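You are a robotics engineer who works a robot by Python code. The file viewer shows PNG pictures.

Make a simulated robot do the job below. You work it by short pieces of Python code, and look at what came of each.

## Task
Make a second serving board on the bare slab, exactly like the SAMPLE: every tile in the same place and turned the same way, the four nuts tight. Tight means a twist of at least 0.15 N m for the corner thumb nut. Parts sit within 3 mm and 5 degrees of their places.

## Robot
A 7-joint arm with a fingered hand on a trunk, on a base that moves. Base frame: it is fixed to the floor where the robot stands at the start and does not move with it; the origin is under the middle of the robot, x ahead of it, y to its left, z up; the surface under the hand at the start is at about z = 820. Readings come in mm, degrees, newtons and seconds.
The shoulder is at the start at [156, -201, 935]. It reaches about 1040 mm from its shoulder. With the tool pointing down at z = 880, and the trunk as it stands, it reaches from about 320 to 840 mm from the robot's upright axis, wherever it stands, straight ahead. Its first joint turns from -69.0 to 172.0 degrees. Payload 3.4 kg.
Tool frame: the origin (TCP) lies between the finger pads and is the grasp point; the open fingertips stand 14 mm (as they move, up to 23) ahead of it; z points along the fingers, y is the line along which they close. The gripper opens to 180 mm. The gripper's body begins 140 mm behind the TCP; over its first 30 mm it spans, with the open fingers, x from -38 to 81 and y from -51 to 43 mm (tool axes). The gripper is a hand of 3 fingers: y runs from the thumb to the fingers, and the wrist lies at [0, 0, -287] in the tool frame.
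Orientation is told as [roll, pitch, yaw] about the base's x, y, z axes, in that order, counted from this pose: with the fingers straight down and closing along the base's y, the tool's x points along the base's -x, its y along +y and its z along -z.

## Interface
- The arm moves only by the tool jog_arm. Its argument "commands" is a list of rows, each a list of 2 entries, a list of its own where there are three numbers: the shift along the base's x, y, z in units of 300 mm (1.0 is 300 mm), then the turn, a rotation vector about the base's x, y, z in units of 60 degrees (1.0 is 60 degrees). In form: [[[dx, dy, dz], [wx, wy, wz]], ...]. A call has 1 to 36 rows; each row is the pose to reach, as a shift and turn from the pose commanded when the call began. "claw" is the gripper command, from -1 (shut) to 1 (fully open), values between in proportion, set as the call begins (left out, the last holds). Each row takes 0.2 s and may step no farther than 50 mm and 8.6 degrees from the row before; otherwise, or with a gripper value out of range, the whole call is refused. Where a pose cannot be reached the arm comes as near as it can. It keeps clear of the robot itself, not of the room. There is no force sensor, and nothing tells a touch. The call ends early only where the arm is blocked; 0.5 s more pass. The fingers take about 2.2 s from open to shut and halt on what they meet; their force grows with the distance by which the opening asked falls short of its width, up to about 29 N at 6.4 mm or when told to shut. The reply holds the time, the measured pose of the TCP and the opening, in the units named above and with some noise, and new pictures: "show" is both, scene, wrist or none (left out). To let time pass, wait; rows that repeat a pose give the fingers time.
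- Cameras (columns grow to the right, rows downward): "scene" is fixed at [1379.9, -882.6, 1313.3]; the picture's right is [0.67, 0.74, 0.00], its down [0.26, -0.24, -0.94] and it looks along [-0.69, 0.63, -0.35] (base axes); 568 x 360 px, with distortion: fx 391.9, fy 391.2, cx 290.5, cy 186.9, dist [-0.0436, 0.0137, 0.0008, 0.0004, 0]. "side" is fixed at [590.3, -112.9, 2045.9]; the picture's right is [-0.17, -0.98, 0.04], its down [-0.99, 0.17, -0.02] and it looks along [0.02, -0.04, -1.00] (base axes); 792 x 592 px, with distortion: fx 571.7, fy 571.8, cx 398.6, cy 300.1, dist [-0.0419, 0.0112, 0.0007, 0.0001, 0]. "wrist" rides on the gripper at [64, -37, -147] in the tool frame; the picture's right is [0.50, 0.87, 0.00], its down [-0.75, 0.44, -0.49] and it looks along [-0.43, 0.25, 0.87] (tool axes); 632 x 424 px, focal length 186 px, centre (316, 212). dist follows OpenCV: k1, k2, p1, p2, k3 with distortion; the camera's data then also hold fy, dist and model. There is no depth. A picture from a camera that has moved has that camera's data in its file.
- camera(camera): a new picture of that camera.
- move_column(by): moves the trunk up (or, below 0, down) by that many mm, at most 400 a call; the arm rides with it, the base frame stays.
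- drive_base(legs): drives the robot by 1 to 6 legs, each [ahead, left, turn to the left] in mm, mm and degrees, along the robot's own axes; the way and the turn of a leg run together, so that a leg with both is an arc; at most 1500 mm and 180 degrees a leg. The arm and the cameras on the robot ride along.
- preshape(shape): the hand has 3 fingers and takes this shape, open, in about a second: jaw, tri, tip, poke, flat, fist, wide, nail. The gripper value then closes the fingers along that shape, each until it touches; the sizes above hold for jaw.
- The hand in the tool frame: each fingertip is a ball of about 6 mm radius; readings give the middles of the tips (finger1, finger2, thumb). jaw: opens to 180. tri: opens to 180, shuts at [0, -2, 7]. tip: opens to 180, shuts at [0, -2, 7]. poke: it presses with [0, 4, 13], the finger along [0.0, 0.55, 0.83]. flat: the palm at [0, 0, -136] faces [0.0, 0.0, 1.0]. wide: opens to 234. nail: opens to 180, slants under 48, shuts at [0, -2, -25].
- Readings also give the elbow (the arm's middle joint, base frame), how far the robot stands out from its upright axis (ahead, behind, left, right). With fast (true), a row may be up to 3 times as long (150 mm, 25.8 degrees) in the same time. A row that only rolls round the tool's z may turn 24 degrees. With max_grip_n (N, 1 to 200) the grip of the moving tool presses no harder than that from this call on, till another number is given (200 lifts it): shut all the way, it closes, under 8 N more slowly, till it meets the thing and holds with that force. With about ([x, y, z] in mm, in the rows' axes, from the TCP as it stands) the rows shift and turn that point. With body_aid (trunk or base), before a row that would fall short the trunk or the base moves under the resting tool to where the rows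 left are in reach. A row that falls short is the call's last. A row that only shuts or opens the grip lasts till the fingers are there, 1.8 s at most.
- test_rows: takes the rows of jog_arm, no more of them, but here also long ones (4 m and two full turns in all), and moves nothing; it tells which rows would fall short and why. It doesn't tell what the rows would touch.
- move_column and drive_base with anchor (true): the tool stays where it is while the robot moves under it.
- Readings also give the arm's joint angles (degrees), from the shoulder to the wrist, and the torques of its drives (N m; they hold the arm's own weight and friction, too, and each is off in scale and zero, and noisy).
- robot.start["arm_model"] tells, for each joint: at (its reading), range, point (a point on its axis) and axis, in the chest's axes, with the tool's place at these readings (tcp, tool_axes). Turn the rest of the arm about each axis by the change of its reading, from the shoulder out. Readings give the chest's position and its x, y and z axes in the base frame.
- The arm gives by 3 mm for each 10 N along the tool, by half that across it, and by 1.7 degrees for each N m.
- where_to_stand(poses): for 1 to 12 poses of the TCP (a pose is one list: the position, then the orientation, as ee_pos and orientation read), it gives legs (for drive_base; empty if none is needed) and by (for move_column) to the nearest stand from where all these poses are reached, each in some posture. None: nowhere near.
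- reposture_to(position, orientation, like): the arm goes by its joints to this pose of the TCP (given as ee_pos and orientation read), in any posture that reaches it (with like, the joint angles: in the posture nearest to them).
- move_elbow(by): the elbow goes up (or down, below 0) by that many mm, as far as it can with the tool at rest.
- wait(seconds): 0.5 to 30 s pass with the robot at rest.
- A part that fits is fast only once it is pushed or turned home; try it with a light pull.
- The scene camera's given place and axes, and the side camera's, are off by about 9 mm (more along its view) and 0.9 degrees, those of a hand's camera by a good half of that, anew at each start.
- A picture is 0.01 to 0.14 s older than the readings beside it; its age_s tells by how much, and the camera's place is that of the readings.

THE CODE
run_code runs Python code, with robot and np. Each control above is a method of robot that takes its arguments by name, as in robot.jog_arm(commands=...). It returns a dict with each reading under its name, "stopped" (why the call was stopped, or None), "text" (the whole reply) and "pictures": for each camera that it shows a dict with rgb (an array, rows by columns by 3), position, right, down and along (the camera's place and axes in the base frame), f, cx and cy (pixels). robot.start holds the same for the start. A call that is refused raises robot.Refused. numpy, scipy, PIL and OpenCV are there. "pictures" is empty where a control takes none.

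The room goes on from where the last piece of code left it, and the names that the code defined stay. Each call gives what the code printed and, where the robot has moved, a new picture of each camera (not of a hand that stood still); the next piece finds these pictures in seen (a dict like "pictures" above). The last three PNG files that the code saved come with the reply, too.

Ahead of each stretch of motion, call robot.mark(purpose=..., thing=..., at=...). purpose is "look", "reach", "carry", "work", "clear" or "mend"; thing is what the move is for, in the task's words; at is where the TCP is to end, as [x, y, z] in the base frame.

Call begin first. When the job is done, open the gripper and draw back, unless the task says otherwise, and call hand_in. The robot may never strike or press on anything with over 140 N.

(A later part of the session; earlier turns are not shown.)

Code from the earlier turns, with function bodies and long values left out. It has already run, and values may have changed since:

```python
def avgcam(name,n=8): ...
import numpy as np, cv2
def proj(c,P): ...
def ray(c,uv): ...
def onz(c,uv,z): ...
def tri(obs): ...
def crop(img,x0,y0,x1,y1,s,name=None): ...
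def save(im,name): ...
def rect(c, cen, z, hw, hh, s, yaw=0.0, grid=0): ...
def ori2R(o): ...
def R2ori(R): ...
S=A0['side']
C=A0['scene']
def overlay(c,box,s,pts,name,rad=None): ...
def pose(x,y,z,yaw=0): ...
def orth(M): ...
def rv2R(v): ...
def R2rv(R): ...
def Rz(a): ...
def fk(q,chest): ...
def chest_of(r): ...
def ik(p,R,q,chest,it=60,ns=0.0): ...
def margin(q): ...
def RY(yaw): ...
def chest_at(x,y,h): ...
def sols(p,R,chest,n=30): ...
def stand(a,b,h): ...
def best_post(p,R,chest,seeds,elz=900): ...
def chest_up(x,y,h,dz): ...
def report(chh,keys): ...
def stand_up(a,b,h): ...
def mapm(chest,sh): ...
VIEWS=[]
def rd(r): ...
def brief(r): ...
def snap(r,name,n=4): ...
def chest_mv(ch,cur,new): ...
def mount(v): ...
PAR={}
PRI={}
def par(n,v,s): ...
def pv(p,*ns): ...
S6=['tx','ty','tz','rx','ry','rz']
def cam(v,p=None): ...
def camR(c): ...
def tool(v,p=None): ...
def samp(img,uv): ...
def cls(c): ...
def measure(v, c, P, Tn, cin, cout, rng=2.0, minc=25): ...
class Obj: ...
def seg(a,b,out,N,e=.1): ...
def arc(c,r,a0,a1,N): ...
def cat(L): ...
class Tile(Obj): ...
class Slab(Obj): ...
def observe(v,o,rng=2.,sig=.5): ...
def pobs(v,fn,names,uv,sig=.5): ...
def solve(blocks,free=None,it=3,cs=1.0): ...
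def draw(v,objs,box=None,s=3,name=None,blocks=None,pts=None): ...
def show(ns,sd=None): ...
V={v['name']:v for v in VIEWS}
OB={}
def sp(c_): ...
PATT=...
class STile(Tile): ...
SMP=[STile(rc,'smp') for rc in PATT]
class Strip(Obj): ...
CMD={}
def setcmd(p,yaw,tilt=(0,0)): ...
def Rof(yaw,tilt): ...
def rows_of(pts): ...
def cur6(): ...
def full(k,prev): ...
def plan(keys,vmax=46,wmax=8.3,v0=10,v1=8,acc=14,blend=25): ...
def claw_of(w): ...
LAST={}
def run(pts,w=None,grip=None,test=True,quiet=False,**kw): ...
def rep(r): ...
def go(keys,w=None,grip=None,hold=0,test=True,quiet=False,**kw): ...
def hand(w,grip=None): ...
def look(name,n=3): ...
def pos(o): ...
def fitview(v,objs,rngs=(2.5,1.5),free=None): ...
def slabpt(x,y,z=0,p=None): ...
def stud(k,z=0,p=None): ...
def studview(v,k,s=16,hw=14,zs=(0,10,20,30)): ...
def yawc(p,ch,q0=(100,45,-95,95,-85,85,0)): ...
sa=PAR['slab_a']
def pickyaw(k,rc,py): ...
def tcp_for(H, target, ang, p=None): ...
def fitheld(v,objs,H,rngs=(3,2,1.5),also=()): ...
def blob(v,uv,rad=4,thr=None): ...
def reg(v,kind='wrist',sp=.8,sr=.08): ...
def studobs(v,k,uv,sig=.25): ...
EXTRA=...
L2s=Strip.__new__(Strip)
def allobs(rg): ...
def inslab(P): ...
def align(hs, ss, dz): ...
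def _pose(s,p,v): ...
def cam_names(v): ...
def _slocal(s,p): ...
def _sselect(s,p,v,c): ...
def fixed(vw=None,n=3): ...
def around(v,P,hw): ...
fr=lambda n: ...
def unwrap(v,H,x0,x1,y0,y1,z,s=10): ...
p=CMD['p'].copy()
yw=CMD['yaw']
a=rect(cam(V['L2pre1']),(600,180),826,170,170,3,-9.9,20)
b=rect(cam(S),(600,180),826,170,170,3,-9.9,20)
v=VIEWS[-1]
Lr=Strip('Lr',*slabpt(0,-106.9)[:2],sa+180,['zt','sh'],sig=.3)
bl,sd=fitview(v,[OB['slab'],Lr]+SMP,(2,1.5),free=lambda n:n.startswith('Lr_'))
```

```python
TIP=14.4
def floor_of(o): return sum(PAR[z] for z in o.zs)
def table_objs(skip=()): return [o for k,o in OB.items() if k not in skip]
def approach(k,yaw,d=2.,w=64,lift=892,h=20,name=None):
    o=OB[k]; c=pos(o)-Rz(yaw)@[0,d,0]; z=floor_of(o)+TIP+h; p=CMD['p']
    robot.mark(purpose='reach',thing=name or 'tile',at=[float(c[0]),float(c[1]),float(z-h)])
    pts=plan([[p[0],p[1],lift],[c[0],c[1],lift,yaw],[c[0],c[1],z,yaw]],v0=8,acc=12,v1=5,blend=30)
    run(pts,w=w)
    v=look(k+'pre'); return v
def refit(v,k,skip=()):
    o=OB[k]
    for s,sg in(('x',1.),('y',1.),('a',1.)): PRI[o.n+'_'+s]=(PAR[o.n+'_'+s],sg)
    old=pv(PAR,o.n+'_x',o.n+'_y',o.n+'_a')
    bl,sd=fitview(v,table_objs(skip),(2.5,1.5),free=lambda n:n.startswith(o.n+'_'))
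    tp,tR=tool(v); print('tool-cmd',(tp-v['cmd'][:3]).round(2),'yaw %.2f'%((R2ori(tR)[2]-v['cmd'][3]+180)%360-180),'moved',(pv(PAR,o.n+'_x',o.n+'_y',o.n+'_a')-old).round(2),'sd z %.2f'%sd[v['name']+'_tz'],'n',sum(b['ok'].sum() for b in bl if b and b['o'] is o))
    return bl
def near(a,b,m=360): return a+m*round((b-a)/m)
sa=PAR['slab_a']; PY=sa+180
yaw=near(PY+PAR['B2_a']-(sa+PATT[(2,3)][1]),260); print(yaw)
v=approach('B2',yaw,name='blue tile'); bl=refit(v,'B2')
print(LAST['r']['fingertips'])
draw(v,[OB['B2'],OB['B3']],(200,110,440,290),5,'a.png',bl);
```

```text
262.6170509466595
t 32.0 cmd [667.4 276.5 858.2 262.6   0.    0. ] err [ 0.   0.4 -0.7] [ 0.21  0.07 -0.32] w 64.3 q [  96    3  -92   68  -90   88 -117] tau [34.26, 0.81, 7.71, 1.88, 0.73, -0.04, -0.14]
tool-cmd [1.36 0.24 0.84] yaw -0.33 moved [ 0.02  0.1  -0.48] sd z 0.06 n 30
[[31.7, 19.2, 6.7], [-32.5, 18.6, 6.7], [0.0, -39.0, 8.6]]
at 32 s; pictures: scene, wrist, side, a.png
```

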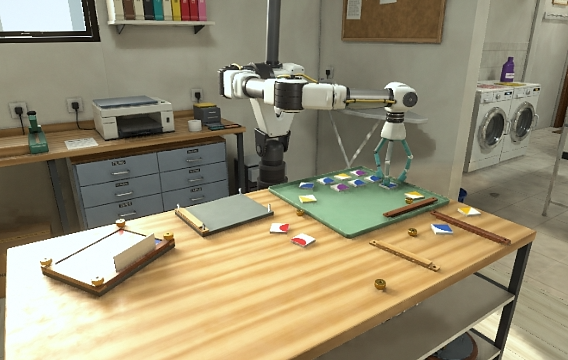

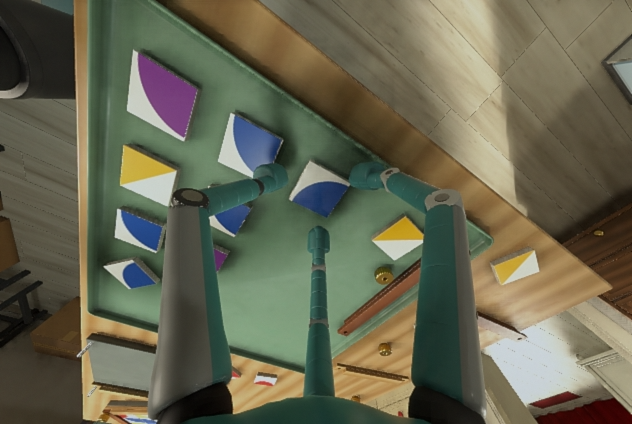

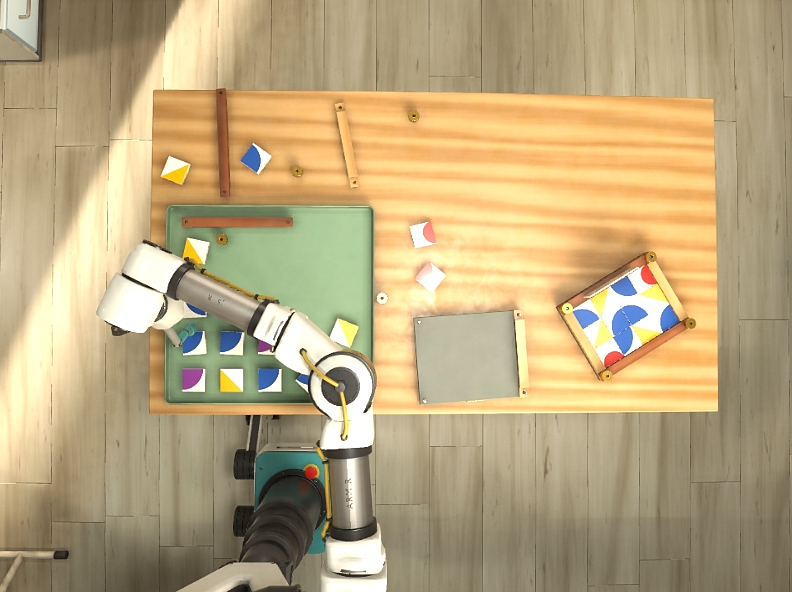

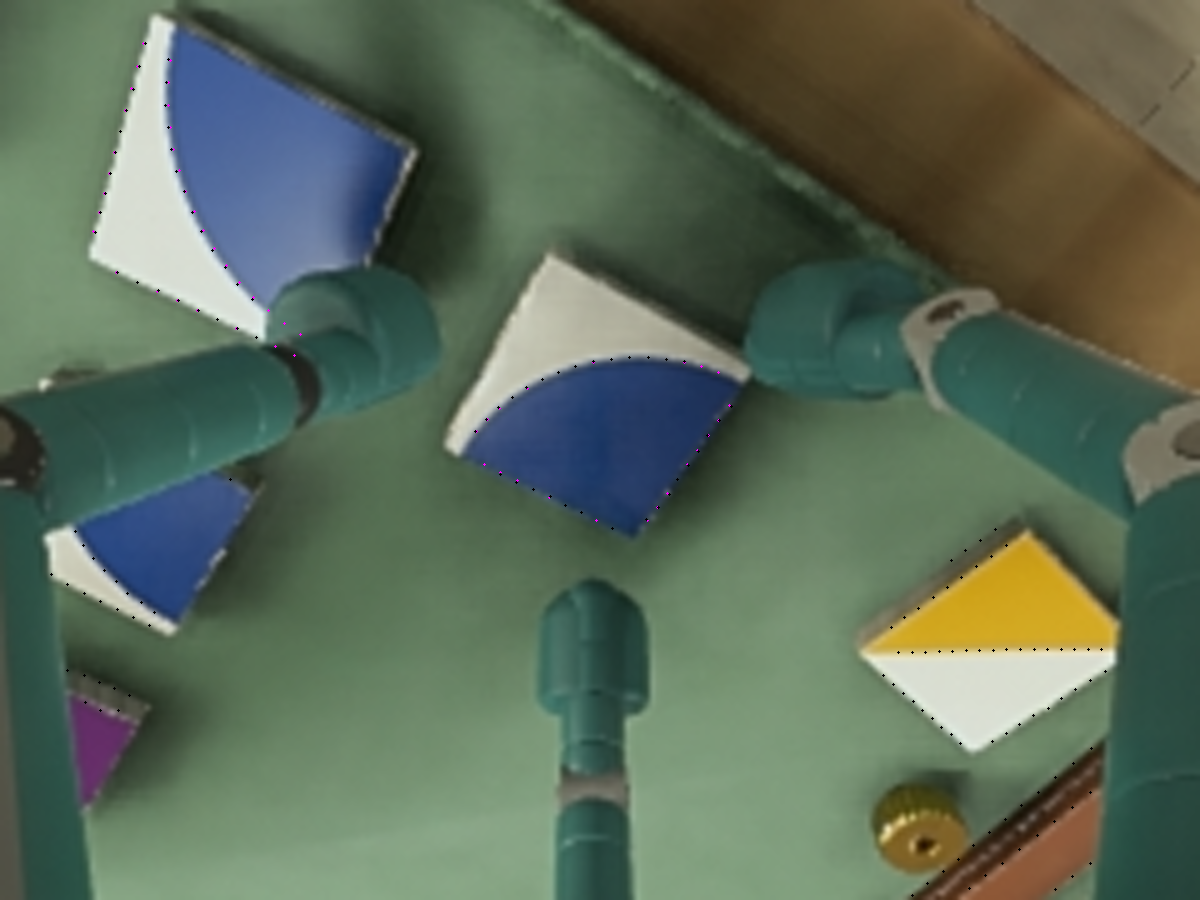

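```python
PAIRS=[]
base_objs=[o for k,o in OB.items() if k!='Lr']
for x in [S,C]+VIEWS:
    n=x['name']
    if n in('side0','scene0','start','up','drv','pass1','L2pre1','L2dn2'): PAIRS.append((x,base_objs+SMP+[L2s]))
    elif n in('L2gr3','L2h4'): PAIRS.append((x,base_objs+SMP))
    elif n.startswith('B2pre'): PAIRS.append((x,[o for o in base_objs if o.n!='slab']))
for k in ('B2_x','B2_y','B2_a'): PRI[k]=(PAR[k],20)
def glob(rngs=(1.5,)):
    for rg in rngs:
        bl=[observe(x,o,rg) for x,objs in PAIRS for o in objs]; sd=solve(bl+EXTRA,it=3)
    show(['m_'+s for s in S6],sd); show(['zt','ztray','ts','th','sh','pitch','slab_x','slab_y','slab_a','stx','sty','sth','w','h'],sd)
    return bl,sd
bl,sd=glob()
v=VIEWS[-1]; tp,tR=tool(v); print(tp-v['cmd'][:3],v['_pt']-v['cmd'][:3],R2ori(tR))
def descend(v,k,d=2.,gap=.5):
    o=OB[k]; tp,tR=tool(v); ya=near(R2ori(tR)[2],CMD['yaw']); yaw=near(PAR[o.n+'_a'],ya,90)
    tg=pos(o)-Rz(yaw)@[0,d,0]+[0,0,TIP+gap]
    c=CMD['p']+tg-tp; yw=CMD['yaw']+yaw-ya; print('shift',(tg-tp).round(2),'turn %.2f'%(yaw-ya))
    z0=CMD['p'][2]; dz=z0-c[2]
    return run([np.r_[c[0],c[1],z0-dz*f,yw,0,0] for f in (.15,.45,.72,.9,1)])
r=descend(v,'B2'); print(r['fingertips'])
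v=look('B2dn'); bl=refit(v,'B2'); print(tool(v)[0][2]-floor_of(OB['B2']))
draw(v,[OB['B2'],OB['B3']],(200,110,440,290),5,'a.png',bl);
```

```text
m_tx=3.22(0.36)  m_ty=-2.34(0.36)  m_tz=-4.80(0.46)  m_rx=0.30(0.03)  m_ry=-0.73(0.03)  m_rz=0.32(0.07)
zt=819.98(0.20)  ztray=3.95(0.14)  ts=47.87(0.07)  th=7.26(0.06)  sh=13.18(0.32)  pitch=48.38(0.07)  slab_x=462.70(0.40)  slab_y=-284.57(0.37)  slab_a=-5.53(0.08)  stx=82.66(0.13)  sty=106.84(0.14)  sth=22.91(0.39)  w=19.83(0.05)  h=11.06(0.06)
[ 0.98799491 -0.24441518  0.60022353] [ 0.52469643 -0.57363871 -0.57722075] [-5.97205179e-02  2.66393110e-01 -9.76965483e+01]
shift [ -1.22  -0.12 -19.97] turn 0.15
t 33.4 cmd [666.2 276.4 838.2 262.8   0.    0. ] err [-0.6  0.1  1.1] [0.22 0.17 0.03] w 64.3 q [  94    3  -93   68  -91   87 -118] tau [34.5, 0.1, 7.51, 2.01, 0.74, -0.01, -0.21]
[[31.7, 19.2, 6.7], [-32.5, 18.6, 6.7], [0.0, -39.0, 8.6]]
tool-cmd [ 0.38 -0.71  0.37] yaw 0.02 moved [-0.   -0.11 -0.17] sd z 0.05 n 32
14.671334243610886
at 33 s; pictures: scene, wrist, side, a.png
```

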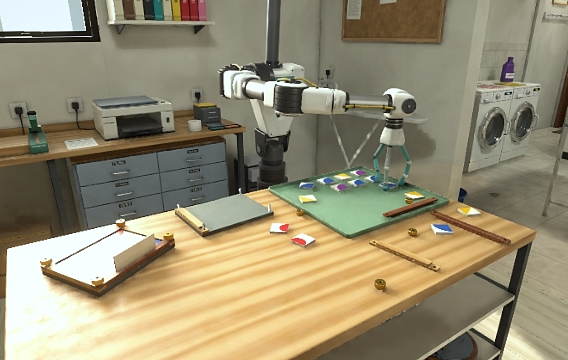

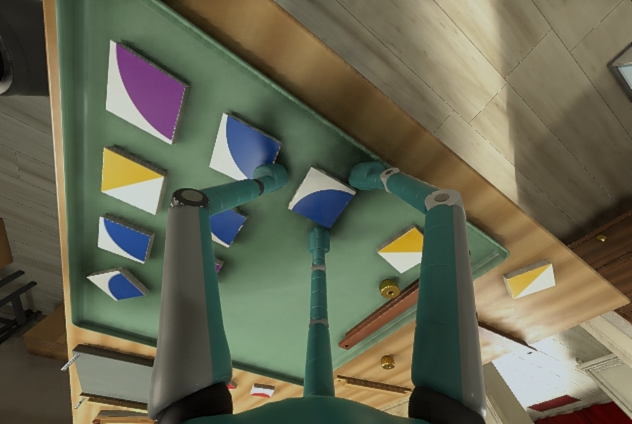

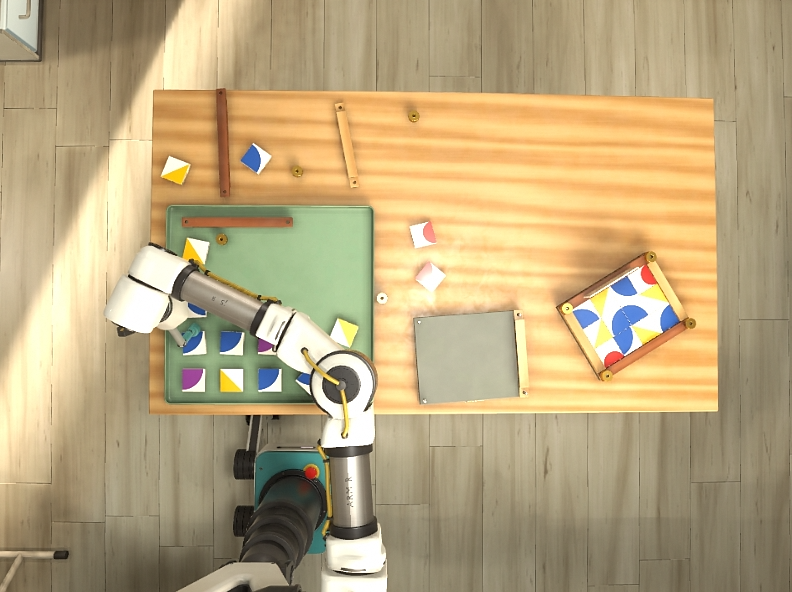

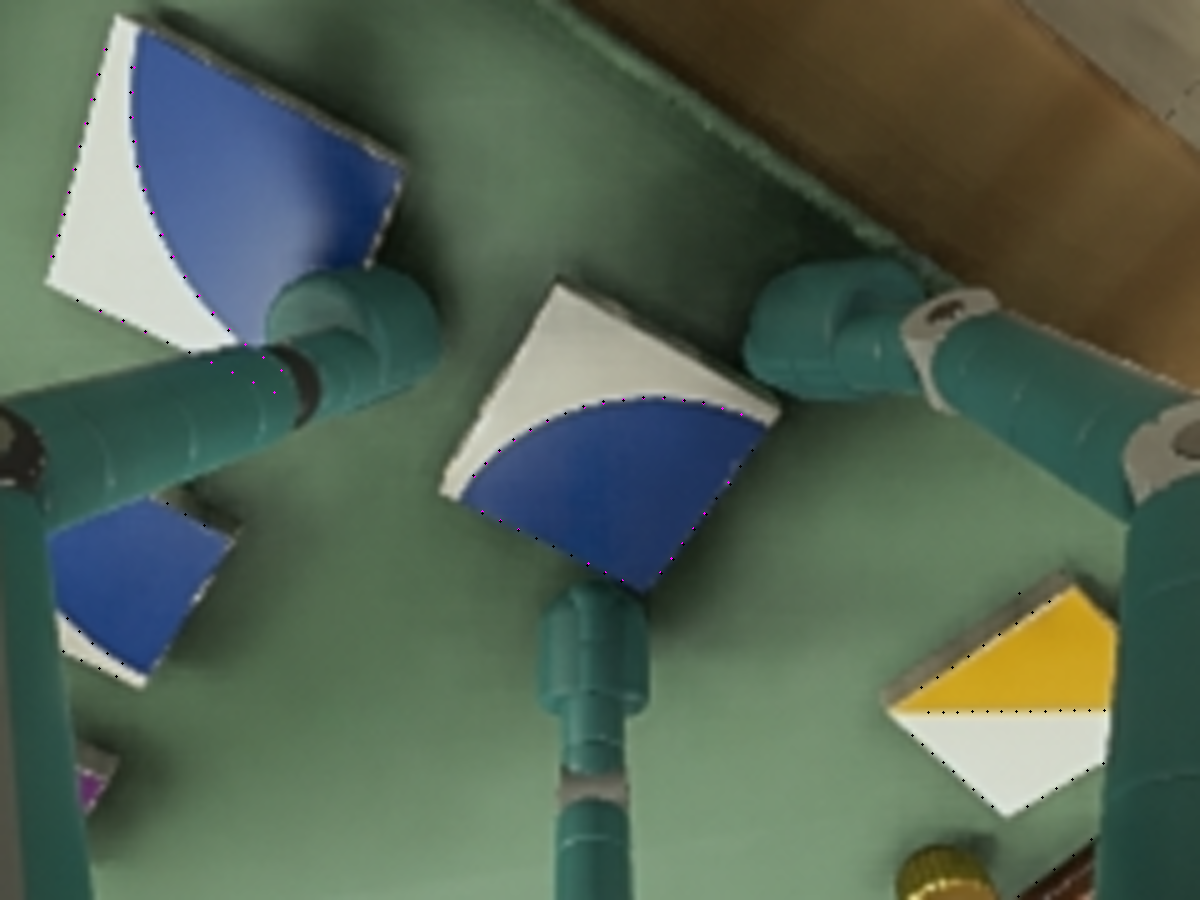

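```python
r=hand(0,8)
v=look('B2gr')
def hold_tile(v,k):
    o=OB[k]; tp,tR=tool(v); ya=near(R2ori(tR)[2],CMD['yaw'])
    d=(pos(o)-tp)@Rz(ya); a=(PAR[o.n+'_a']-ya+180)%360-180
    H=Tile(k+'h',o.col,d[0],d[1],a,d[2],held=True,sig=4); return H
bl,sd=fitview(v,table_objs(['B2']))
H=hold_tile(v,'B2'); show([H.n+'_'+s for s in S6])
bl,sd=fitheld(v,table_objs(['B2']),H,(4,3,2,1.5)); show([H.n+'_'+s for s in S6],sd)
tp,tR=tool(v); tips=np.array(r['fingertips'])@tR.T+tp
im=draw(v,[H],(245,140,395,260),8,None,bl); 
for P in tips:
    c=cam(v); q=((proj(c,P)-[245,140])+.5)*8-.5; cv2.circle(im,(int(q[0]),int(q[1])),int(6*186/((P-c['position'])@c['along'])*8),(255,0,0),1)
save(im,'a.png')
```

```text
t 34.7 cmd [666.2 276.4 838.2 262.8   0.    0. ] err [-0.7  0.2  0.9] [0.22 0.17 0.03] w 45.5 q [  94    3  -93   68  -91   87 -118] tau [34.62, 0.55, 7.98, 2.3, 0.87, 0.03, -0.2]
[[28.9, 15.4, 7.5], [-28.3, 15.3, 6.6], [0.1, -22.6, 5.9]]
B2h_tx=-0.37  B2h_ty=2.77  B2h_tz=-14.44  B2h_rx=0.00  B2h_ry=0.00  B2h_rz=-0.52
B2h_tx=-0.73(0.59)  B2h_ty=4.91(0.40)  B2h_tz=-14.04(0.87)  B2h_rx=0.02(1.24)  B2h_ry=0.24(1.39)  B2h_rz=0.23(1.30)
at 35 s; pictures: scene, wrist, side, a.png
```

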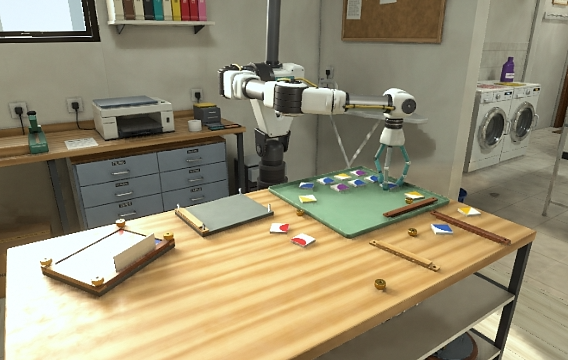

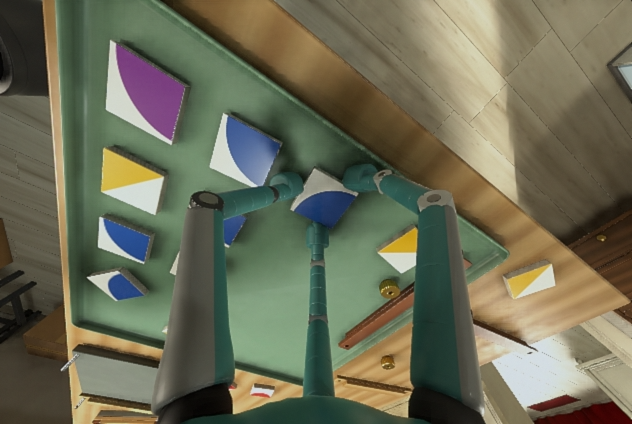

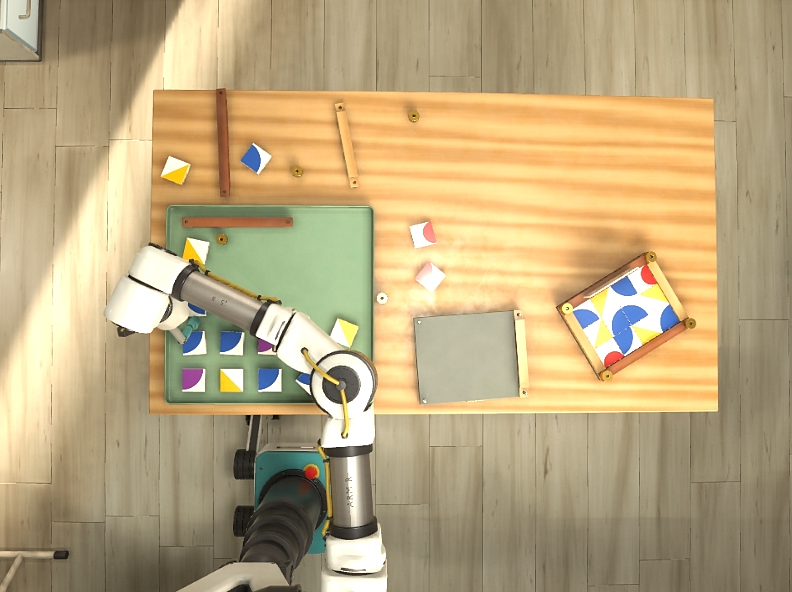

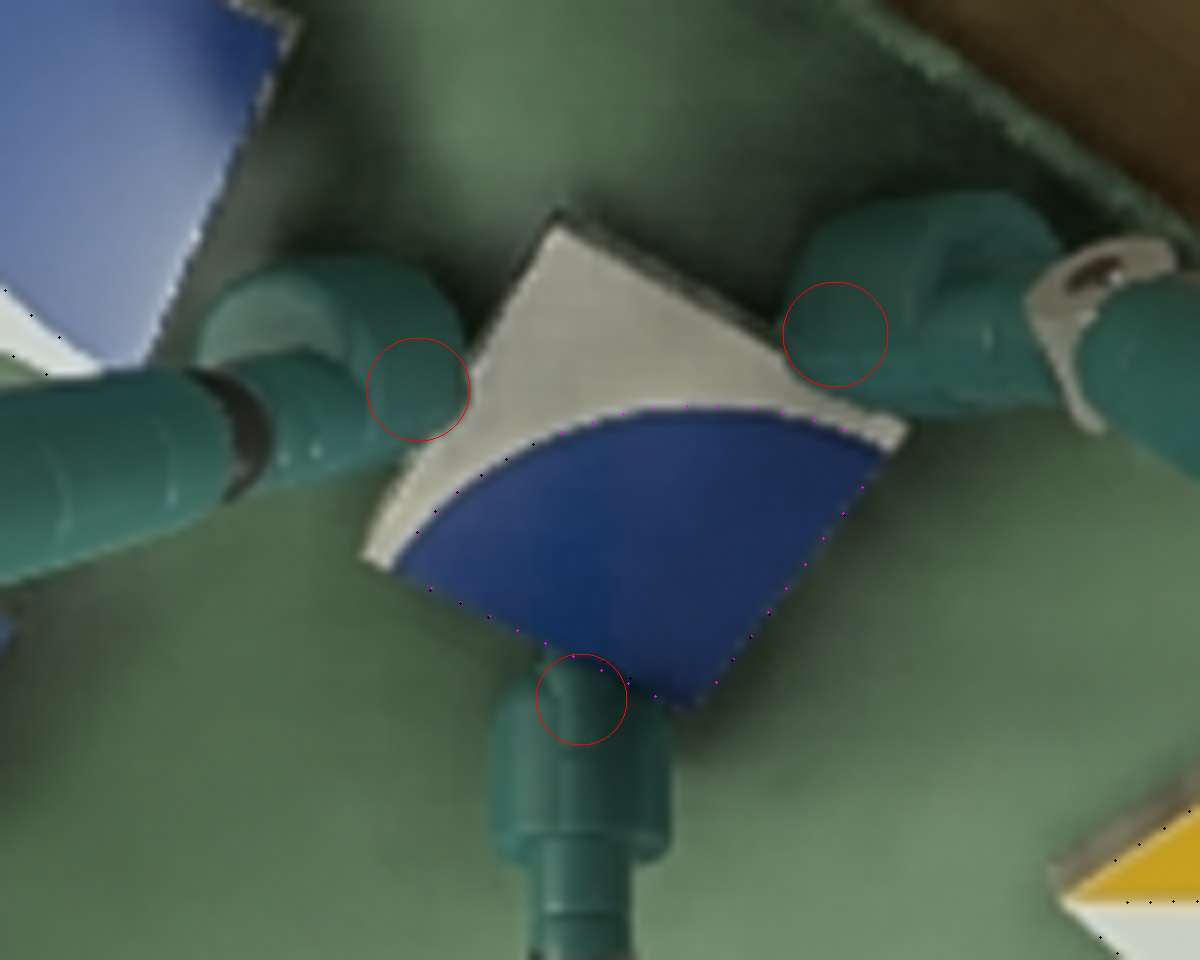

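```python
def cls(c):
    r,g,b=c[...,0],c[...,1],c[...,2]; mx=c.max(-1); mn=c.min(-1)
    return {'w':(mn>112)&(mx-mn<40),'B':(b>r+35)&(b>g+20),'Y':(r>b+65)&(g>b+45)&(r>120),'R':(r>g+55)&(r>b+55)&(abs(g-b)<35),'P':(r>g+30)&(b>g+30),
      'any':mx>-1,'slab':(mx-mn<38)&(mx<205)&(mx>50)&(g>=r-4),'dark':mx<120,'notf':~((g>r+20)&(b>r+8)&(b<g+15)),'nw':~((mn>165)&(mx-mn<30))&~((g>r+20)&(b>r+8)&(b<g+15)),
      'wood':(r>g+3)&(g>b+15),'dw':(r>g+15)&(r>b+20)&(g<140),'nslab':(r>g+3)&(r>b+20)}
PLACED={}
def slab_objs(): return [OB['slab'],OB['Lr']]+list(PLACED.values())
def carry(H,rc,xy,short=4.,h=13.,lift=892,name='tile',py=None):
    sa=PAR['slab_a']; ang=sa+PATT[rc][1]; py=sa+180 if py is None else py
    tp,yaw=tcp_for(H,slabpt(*xy,0),ang); yaw=near(yaw,py); assert abs(yaw-py)<15,yaw
    robot.mark(purpose='carry',thing=name,at=[float(x) for x in tp])
    c=tp-Rz(py)@[0,short,0]-OFFS; p=CMD['p']
    run(plan([[p[0],p[1],lift],[c[0],c[1],lift,yaw],[c[0],c[1],c[2]+h,yaw]],v0=6,acc=10,v1=5,blend=30))
    print(LAST['r']['fingertips'])
    return look(H.n)
def measure_held(v,H,objs=None):
    objs=slab_objs()+SMP if objs is None else objs
    bl,sd=fitheld(v,objs,H,(3,2,1.5)); show([H.n+'_'+s for s in S6],sd)
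    tp,tR=tool(v); print('tool-cmd',(tp-v['cmd'][:3]).round(2),'sd',[round(sd[v['name']+'_'+s],2) for s in S6[:3]])
    o,R=H.pose(PAR,v); print('in slab',inslab(o).round(2),'ang %.2f'%(np.degrees(np.arctan2(R[1,0],R[0,0]))-PAR['slab_a']))
    return bl
OFFS=np.array([.2,-.8,-.3])
for s,sg in(('tz',.5),('rx',1.),('ry',1.)): PRI[H.n+'_'+s]=({'tz':-14.2}.get(s,0),sg)
del OB['B2']
v=carry(H,(2,3),(-46.2,-72.6),name='blue tile')
bl=measure_held(v,H)
draw(v,[H]+slab_objs(),(200,60,440,290),5,'a.png',bl);
```

```text
t 39.5 cmd [ 409.7 -342.6  860.5  174.2    0.     0. ] err [ 0.8 -1.   0.1] [ 0.12  0.19 -0.14] w 44.8 q [ 94  92 -90 101 -90  89 -85] tau [11.91, 0.59, 8.25, 1.91, 0.79, -0.03, -0.16]
[[28.4, 16.3, 7.1], [-27.7, 14.5, 6.7], [0.2, -22.7, 6.2]]
B2h_tx=-1.00(0.29)  B2h_ty=6.07(0.24)  B2h_tz=-14.40(0.46)  B2h_rx=-0.15(0.83)  B2h_ry=0.51(0.88)  B2h_rz=-0.16(0.82)
tool-cmd [ 1.04 -0.13 -0.89] sd [np.float64(0.1), np.float64(0.06), np.float64(0.08)]
in slab [-45.21 -68.99  12.04] ang 179.47
at 40 s; pictures: scene, wrist, side, a.png
```

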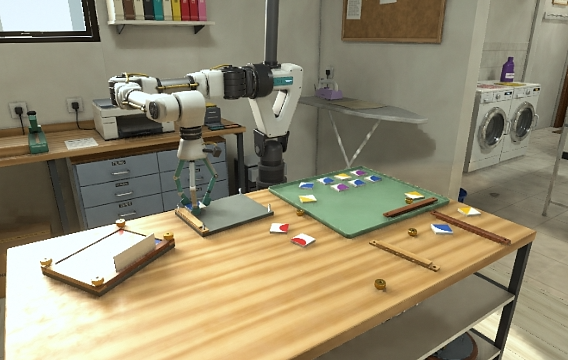

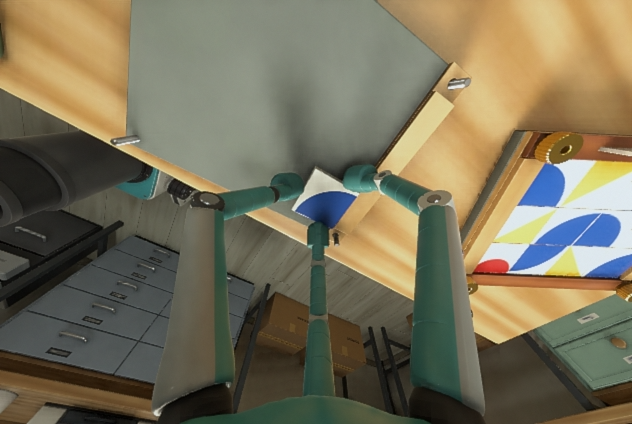

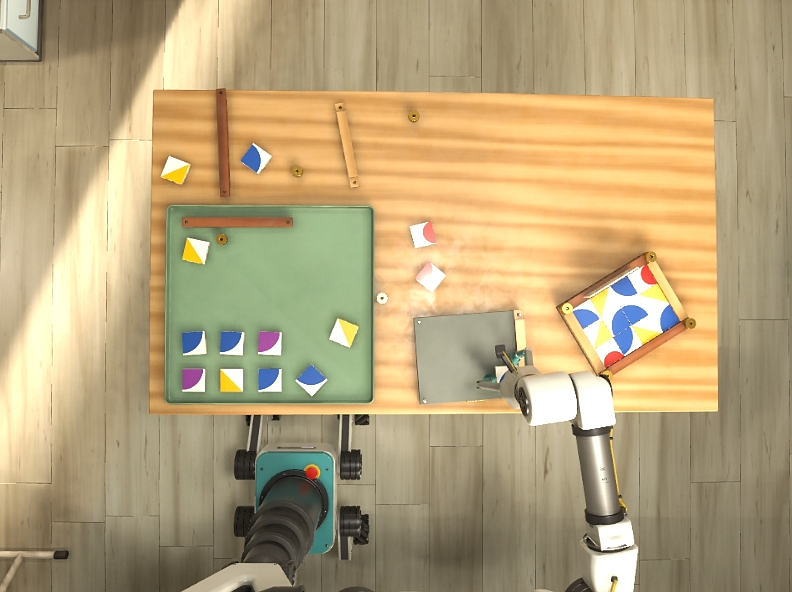

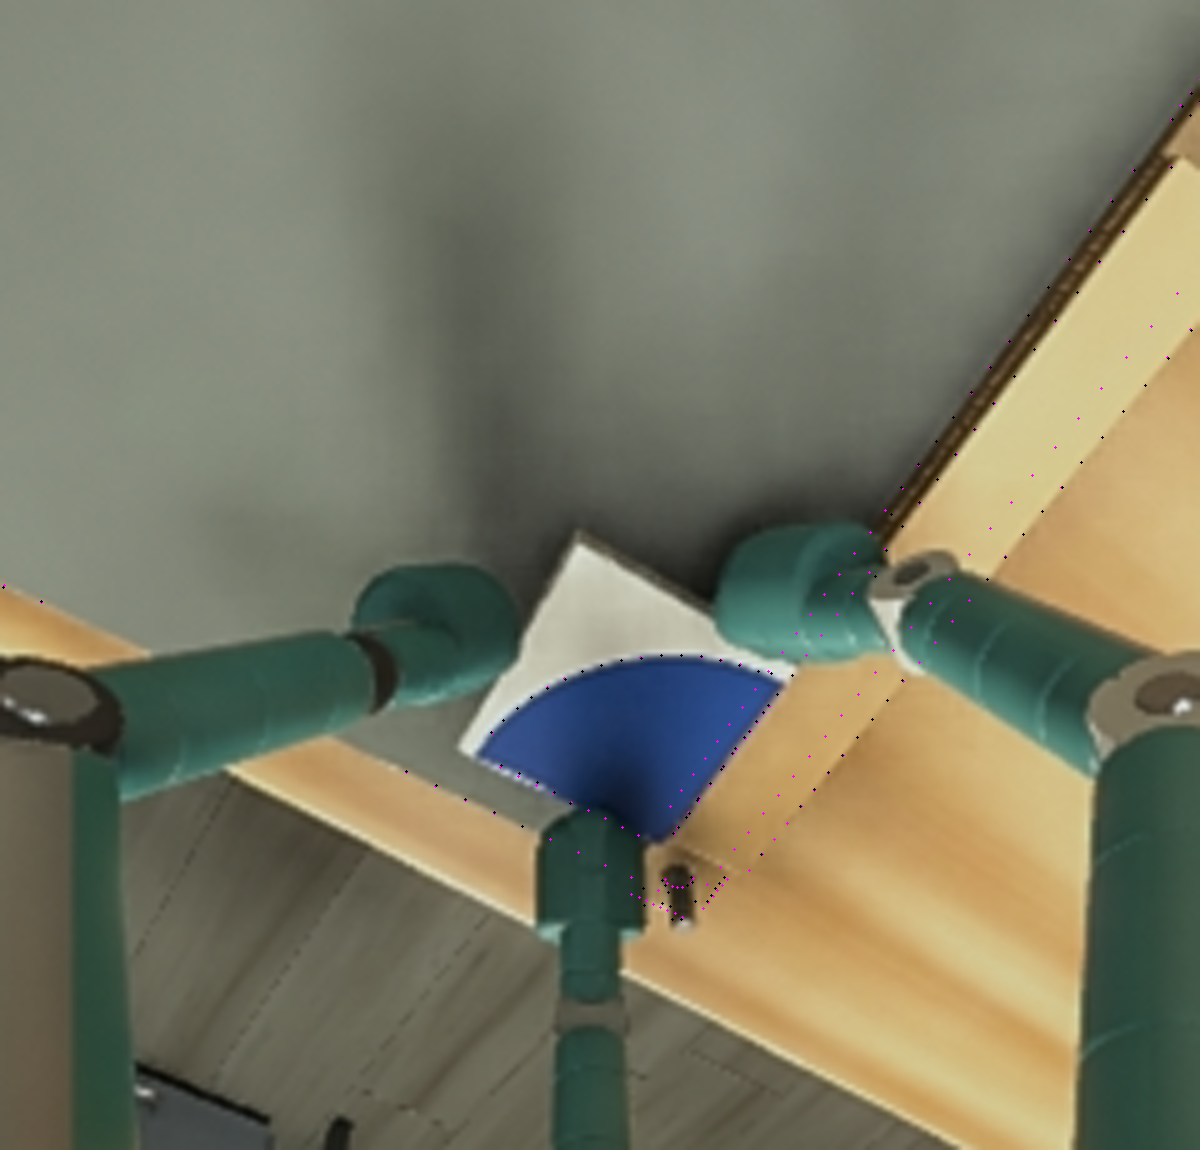

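```python
def setdown(v,H,rc,xy,gapz=.3,wopen=62,name='tile'):
    o,R=H.pose(PAR,v); q=inslab(o); sa=PAR['slab_a']; da=(PATT[rc][1]+sa-np.degrees(np.arctan2(R[1,0],R[0,0]))+180)%360-180
    tp,tR=tool(v); dz=slabpt(0,0)[2]+TIP+gapz-tp[2]
    # turning about the TCP moves the tile a little
    off=(o-tp); q=inslab(tp+Rz(da)@off)
    D=Rz(sa)@[xy[0]-q[0],xy[1]-q[1],0]; fw=Rz(CMD['yaw'])@[0,1,0]; sl=max(D@fw-.0,0)*fw; lat=D-sl
    p=CMD['p'].copy(); yw=CMD['yaw']+da; print('shift',(D@Rz(sa)).round(2),'dz %.2f turn %.2f'%(dz,da))
    pts=[np.r_[p+lat+sl*a+[0,0,dz*b],yw,0,0] for a,b in((0,.3),(0,.68),(.2,.93),(.6,1),(1,1))]
    run(pts)
    robot.mark(purpose='clear',thing=name,at=[float(CMD['p'][0]),float(CMD['p'][1]),890.])
    hand(wopen)
    n='T%d%d'%rc; P=slabpt(*xy); PLACED[rc]=Tile(n,PATT[rc][0],P[0],P[1],sa+PATT[rc][1],['zt','sh'],sig=1)
    return look(n)
def report_tiles():
    for rc,o in PLACED.items(): print(rc,inslab(pos(o))[:2].round(2),'%.2f'%((PAR[o.n+'_a']-PAR['slab_a']-PATT[rc][1]+180)%360-180),end=' | ')
    print()
def check(v,rngs=(3,2,1.5),which=None):
    ns=tuple(o.n+'_' for rc,o in PLACED.items() if which is None or rc in which)
    for n in ns:
        for s in('x','y','a'): PRI[n+s]=(PAR[n+s],2.)
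    bl,sd=fitview(v,slab_objs()+SMP,rngs,free=lambda n:n.startswith(ns)); tp,tR=tool(v)
    print('tool-cmd',(tp-v['cmd'][:3]).round(2),'height %.2f'%(inslab(tp)[2])); report_tiles(); return bl
v=setdown(v,H,(2,3),(-46.2,-72.8),name='blue tile')
bl=check(v)
draw(v,slab_objs(),(220,110,420,280),6,'a.png',bl);
```

```text
shift [-1.04 -3.82  0.  ] dz -11.75 turn 0.53
t 40.9 cmd [ 408.3 -346.3  848.8  174.8    0.     0. ] err [ 0.5  0.8 -0.4] [ 0.01  0.1  -0.07] w 44.8 q [ 93  92 -90 101 -91  87 -87] tau [11.93, 1.67, 8.79, 1.17, 0.78, 0.07, -0.2]
t 42.5 cmd [ 408.3 -346.3  848.8  174.8    0.     0. ] err [ 0.1 -0.2 -0.7] [ 0.01  0.1  -0.17] w 63.7 q [ 93  92 -90 101 -91  87 -87] tau [12.09, 0.63, 8.34, 1.7, 0.74, 0.03, -0.2]
[[34.6, 20.6, 6.4], [-31.6, 18.8, 6.9], [0.9, -37.2, 6.6]]
tool-cmd [-0.36  0.54 -1.25] height 14.34
(2, 3) [-47.4  -72.68] -0.84 |
at 43 s; pictures: scene, wrist, side, a.png
```

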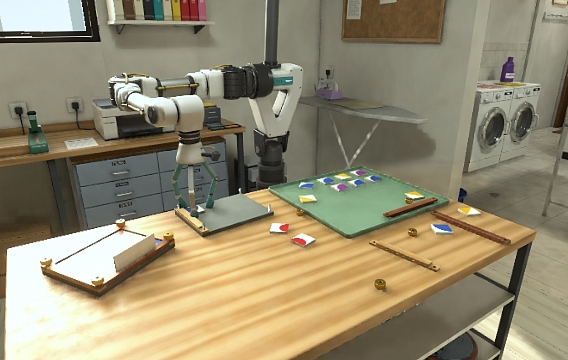

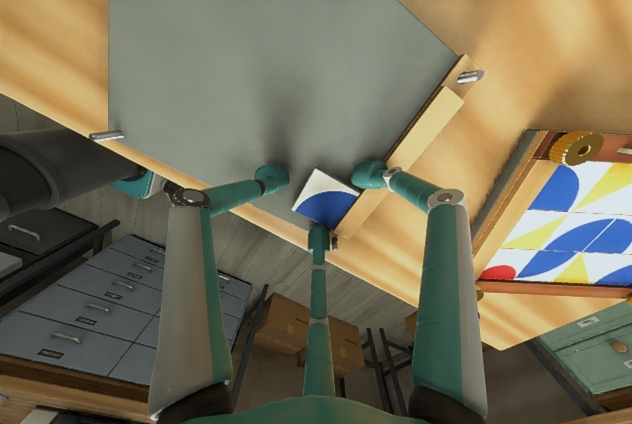

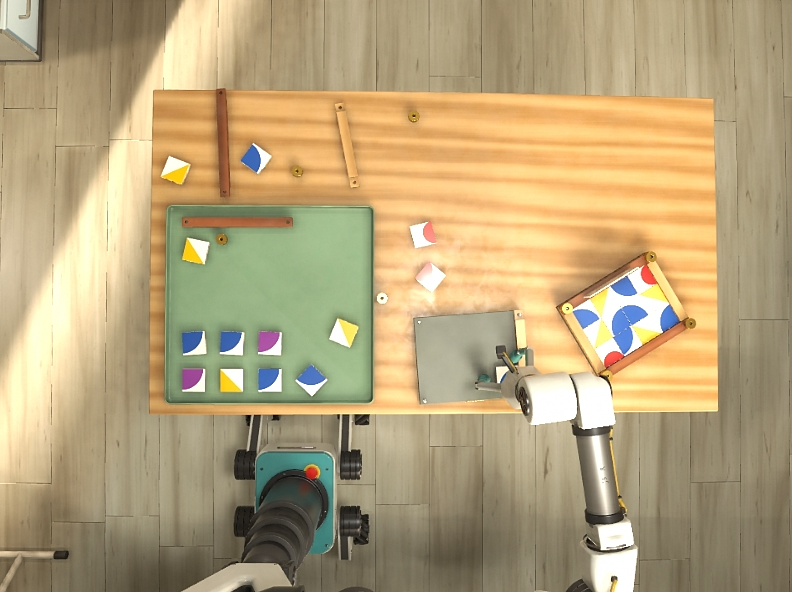

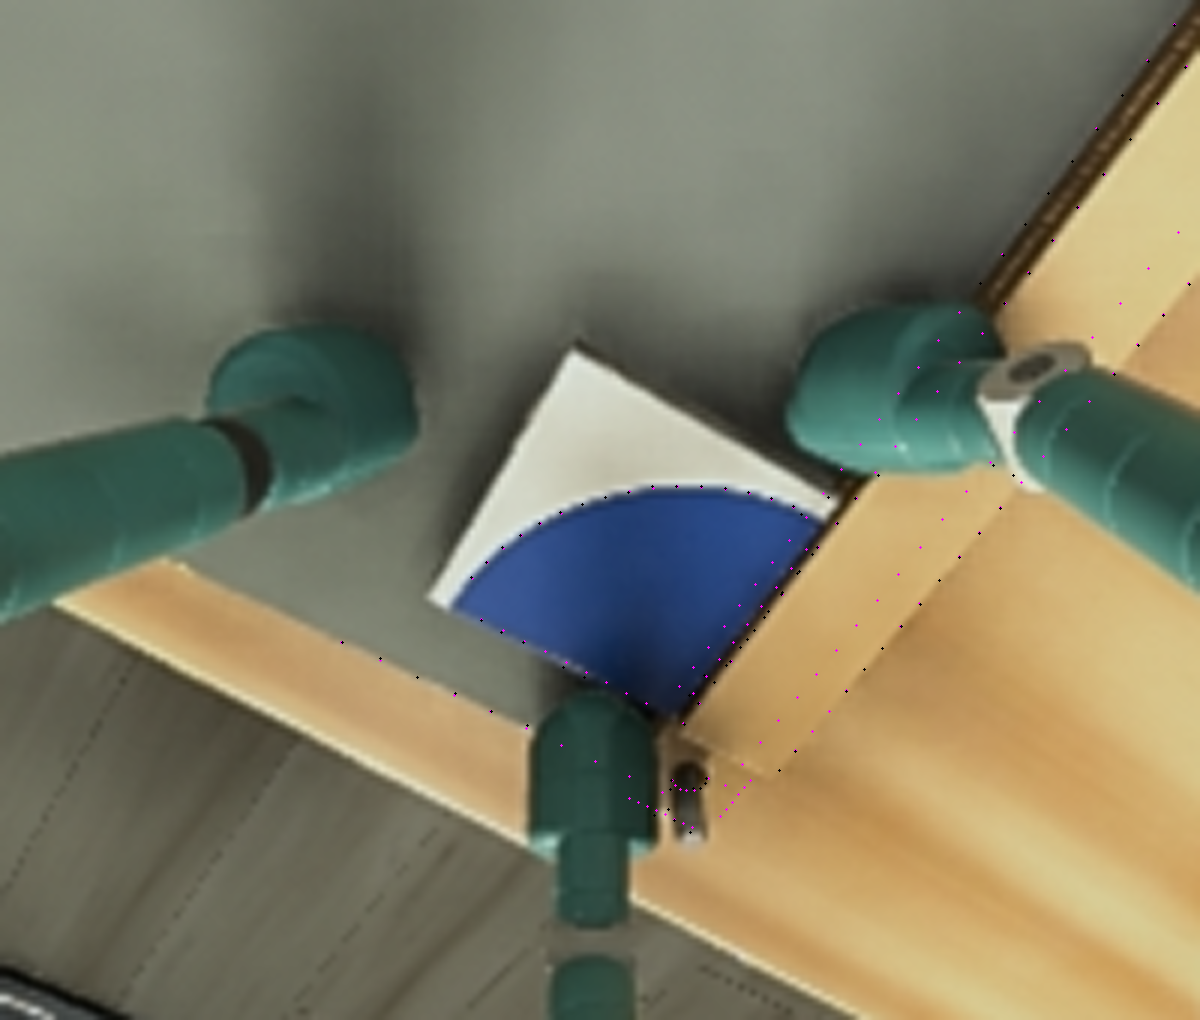

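```python
NAME={'B':'blue tile','Y':'yellow tile','R':'red tile'}
def pick(k,rc,hint,py=None,d=2.,w=64):
    sa=PAR['slab_a']; py=sa+180 if py is None else py
    yaw=near(py+PAR[k+'_a']-(sa+PATT[rc][1]),hint); assert abs(yaw-hint)<20,yaw
    v=approach(k,yaw,d=d,w=w,name=NAME[k[0]]); refit(v,k)
    descend(v,k,d=d)
    r=hand(0,8); f=np.array(r['fingertips'])
    v=look(k+'gr',2); fitview(v,table_objs([k])); print('grip height %.2f'%(tool(v)[0][2]-floor_of(OB[k])))
    H=hold_tile(v,k)
    for s,val,sg in(('tz',PAR[H.n+'_tz']+.3,.5),('rx',0,1.),('ry',0,1.)): PRI[H.n+'_'+s]=(val,sg)
    PAR[H.n+'_ty']+=2
    bl,sd=fitheld(v,table_objs([k]),H,(3,2,1.5)); show([H.n+'_'+s for s in S6])
    draw(v,[H],(245,140,395,260),5,'g.png',bl)
    assert 54<f[0,0]-f[1,0]<61 and -29<f[2,1]<-16,'grip looks wrong'
    del OB[k]; return H
def place(H,rc,xy,**kw):
    nm=NAME[H.col]
    v=carry(H,rc,xy,name=nm,py=kw.pop('py',None),short=kw.pop('short',4.)); bl=measure_held(v,H)
    draw(v,[H]+slab_objs(),(200,90,440,290),4,'h.png',bl)
    q=inslab(H.pose(PAR,v)[0]); assert np.hypot(*(q[:2]-xy))<8 and abs(PAR[H.n+'_tz']+14.3)<2
    v=setdown(v,H,rc,xy,name=nm,**kw); bl=check(v)
    draw(v,slab_objs(),(200,90,440,290),5,'p.png',bl); return v
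def ty_next(rc): return inslab(pos(PLACED[(rc[0],rc[1]+1)]))[1]+47.85
H=pick('Y2',(2,2),159)
```

```text
t 47.2 cmd [784.7 255.4 858.3 158.5   0.    0. ] err [ 0.6  0.1 -0.4] [-0.06  0.13  0.09] w 63.4 q [ 95 -10 -92  30 -89  89 -39] tau [37.53, 0.24, 4.51, 2.02, 0.74, -0.06, -0.19]
tool-cmd [-0.05 -0.38 -0.12] yaw 0.11 moved [ 0.04  0.06 -0.08] sd z 0.09 n 34
shift [  0.1    0.44 -19.38] turn -0.19
t 48.6 cmd [784.8 255.8 839.  158.3   0.    0. ] err [ 1.1 -0.1  0.1] [-0.06  0.13  0.19] w 63.4 q [ 94 -10 -92  30 -90  87 -39] tau [37.67, -0.34, 4.67, 0.93, 0.73, -0.04, -0.23]
t 50.0 cmd [784.8 255.8 839.  158.3   0.    0. ] err [ 1. -0.  0.] [0.04 0.09 0.29] w 37.8 q [ 94 -10 -92  30 -90  87 -39] tau [38.03, 0.43, 5.04, 1.67, 0.81, 0.06, -0.2]
[[28.6, 17.1, 6.2], [-30.9, 17.6, 6.9], [0.2, -17.2, 8.4]]
grip height 15.31
Y2h_tx=0.61  Y2h_ty=2.43  Y2h_tz=-15.02  Y2h_rx=-0.00  Y2h_ry=0.00  Y2h_rz=-90.17
at 50 s; pictures: scene, wrist, side, g.png
```

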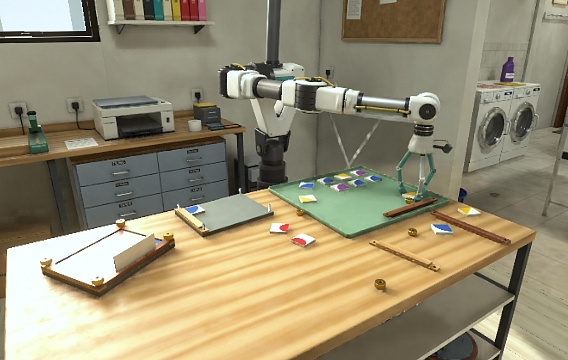

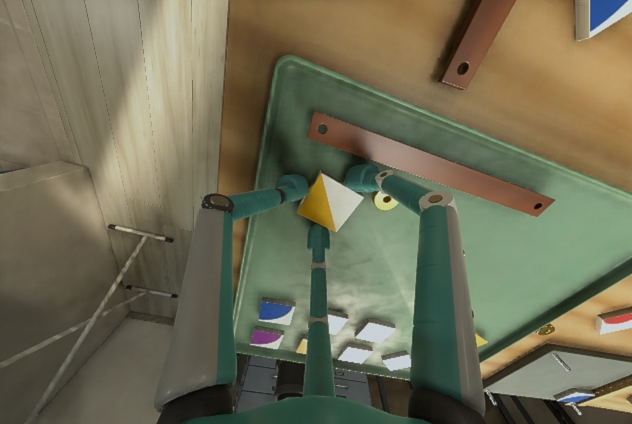

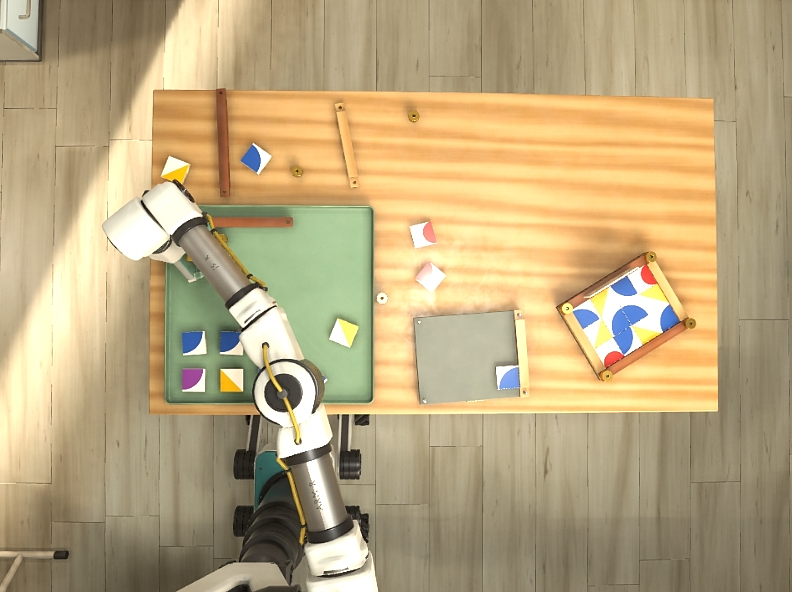

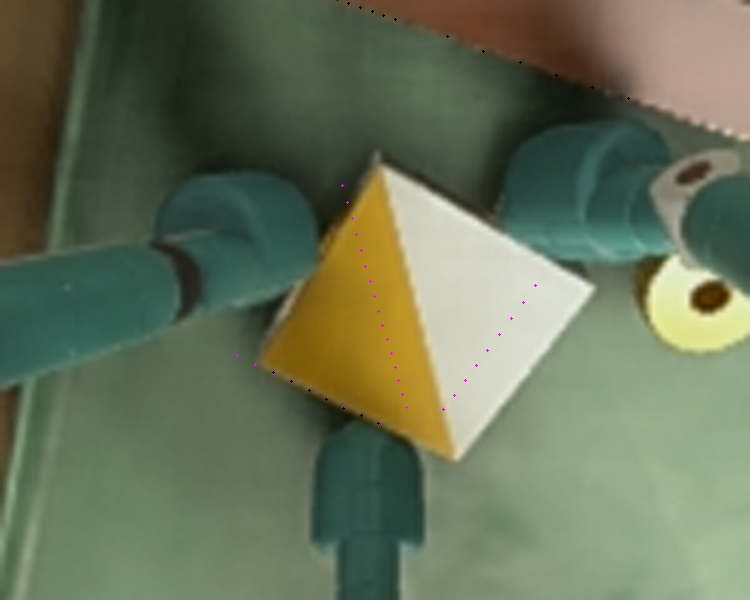

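```python
v=VIEWS[-1]
def corners(H,v,z=None):
    o,R=H.pose(PAR,v); h=PAR['ts']/2; z=PAR['th'] if z is None else z
    return np.array([[h,h,z],[-h,h,z],[-h,-h,z],[h,-h,z]])@R.T+o
PAR[H.n+'_ty']=12; PRI[H.n+'_ty']=(12,6); PRI[H.n+'_tz']=(-14.5,2); PRI[H.n+'_rx']=(0,6); PRI[H.n+'_ry']=(0,4)
bl,sd=fitheld(v,table_objs(),H,(4,3,2,1.5)); show([H.n+'_'+s for s in S6],sd)
tp,tR=tool(v); tips=np.array(LAST['r']['fingertips'])@tR.T+tp
im=draw(v,[H],(265,150,395,260),10,None,bl,pts=np.r_[corners(H,v),corners(H,v,0)])
for P in tips:
    c=cam(v); q=((proj(c,P)-[265,150])+.5)*10-.5; cv2.circle(im,(int(q[0]),int(q[1])),int(6*186/((P-c['position'])@c['along'])*10),(255,0,0),1)
save(im,'a.png')
s1,c1=fixed(v); draw(c1,[H],(385,170,445,210),20,'b.png');
```

```text
Y2h_tx=0.36(1.11)  Y2h_ty=12.21(0.91)  Y2h_tz=-14.59(1.90)  Y2h_rx=0.57(1.43)  Y2h_ry=-0.84(1.52)  Y2h_rz=-90.71(0.42)
at 50 s; pictures: a.png, b.png
```

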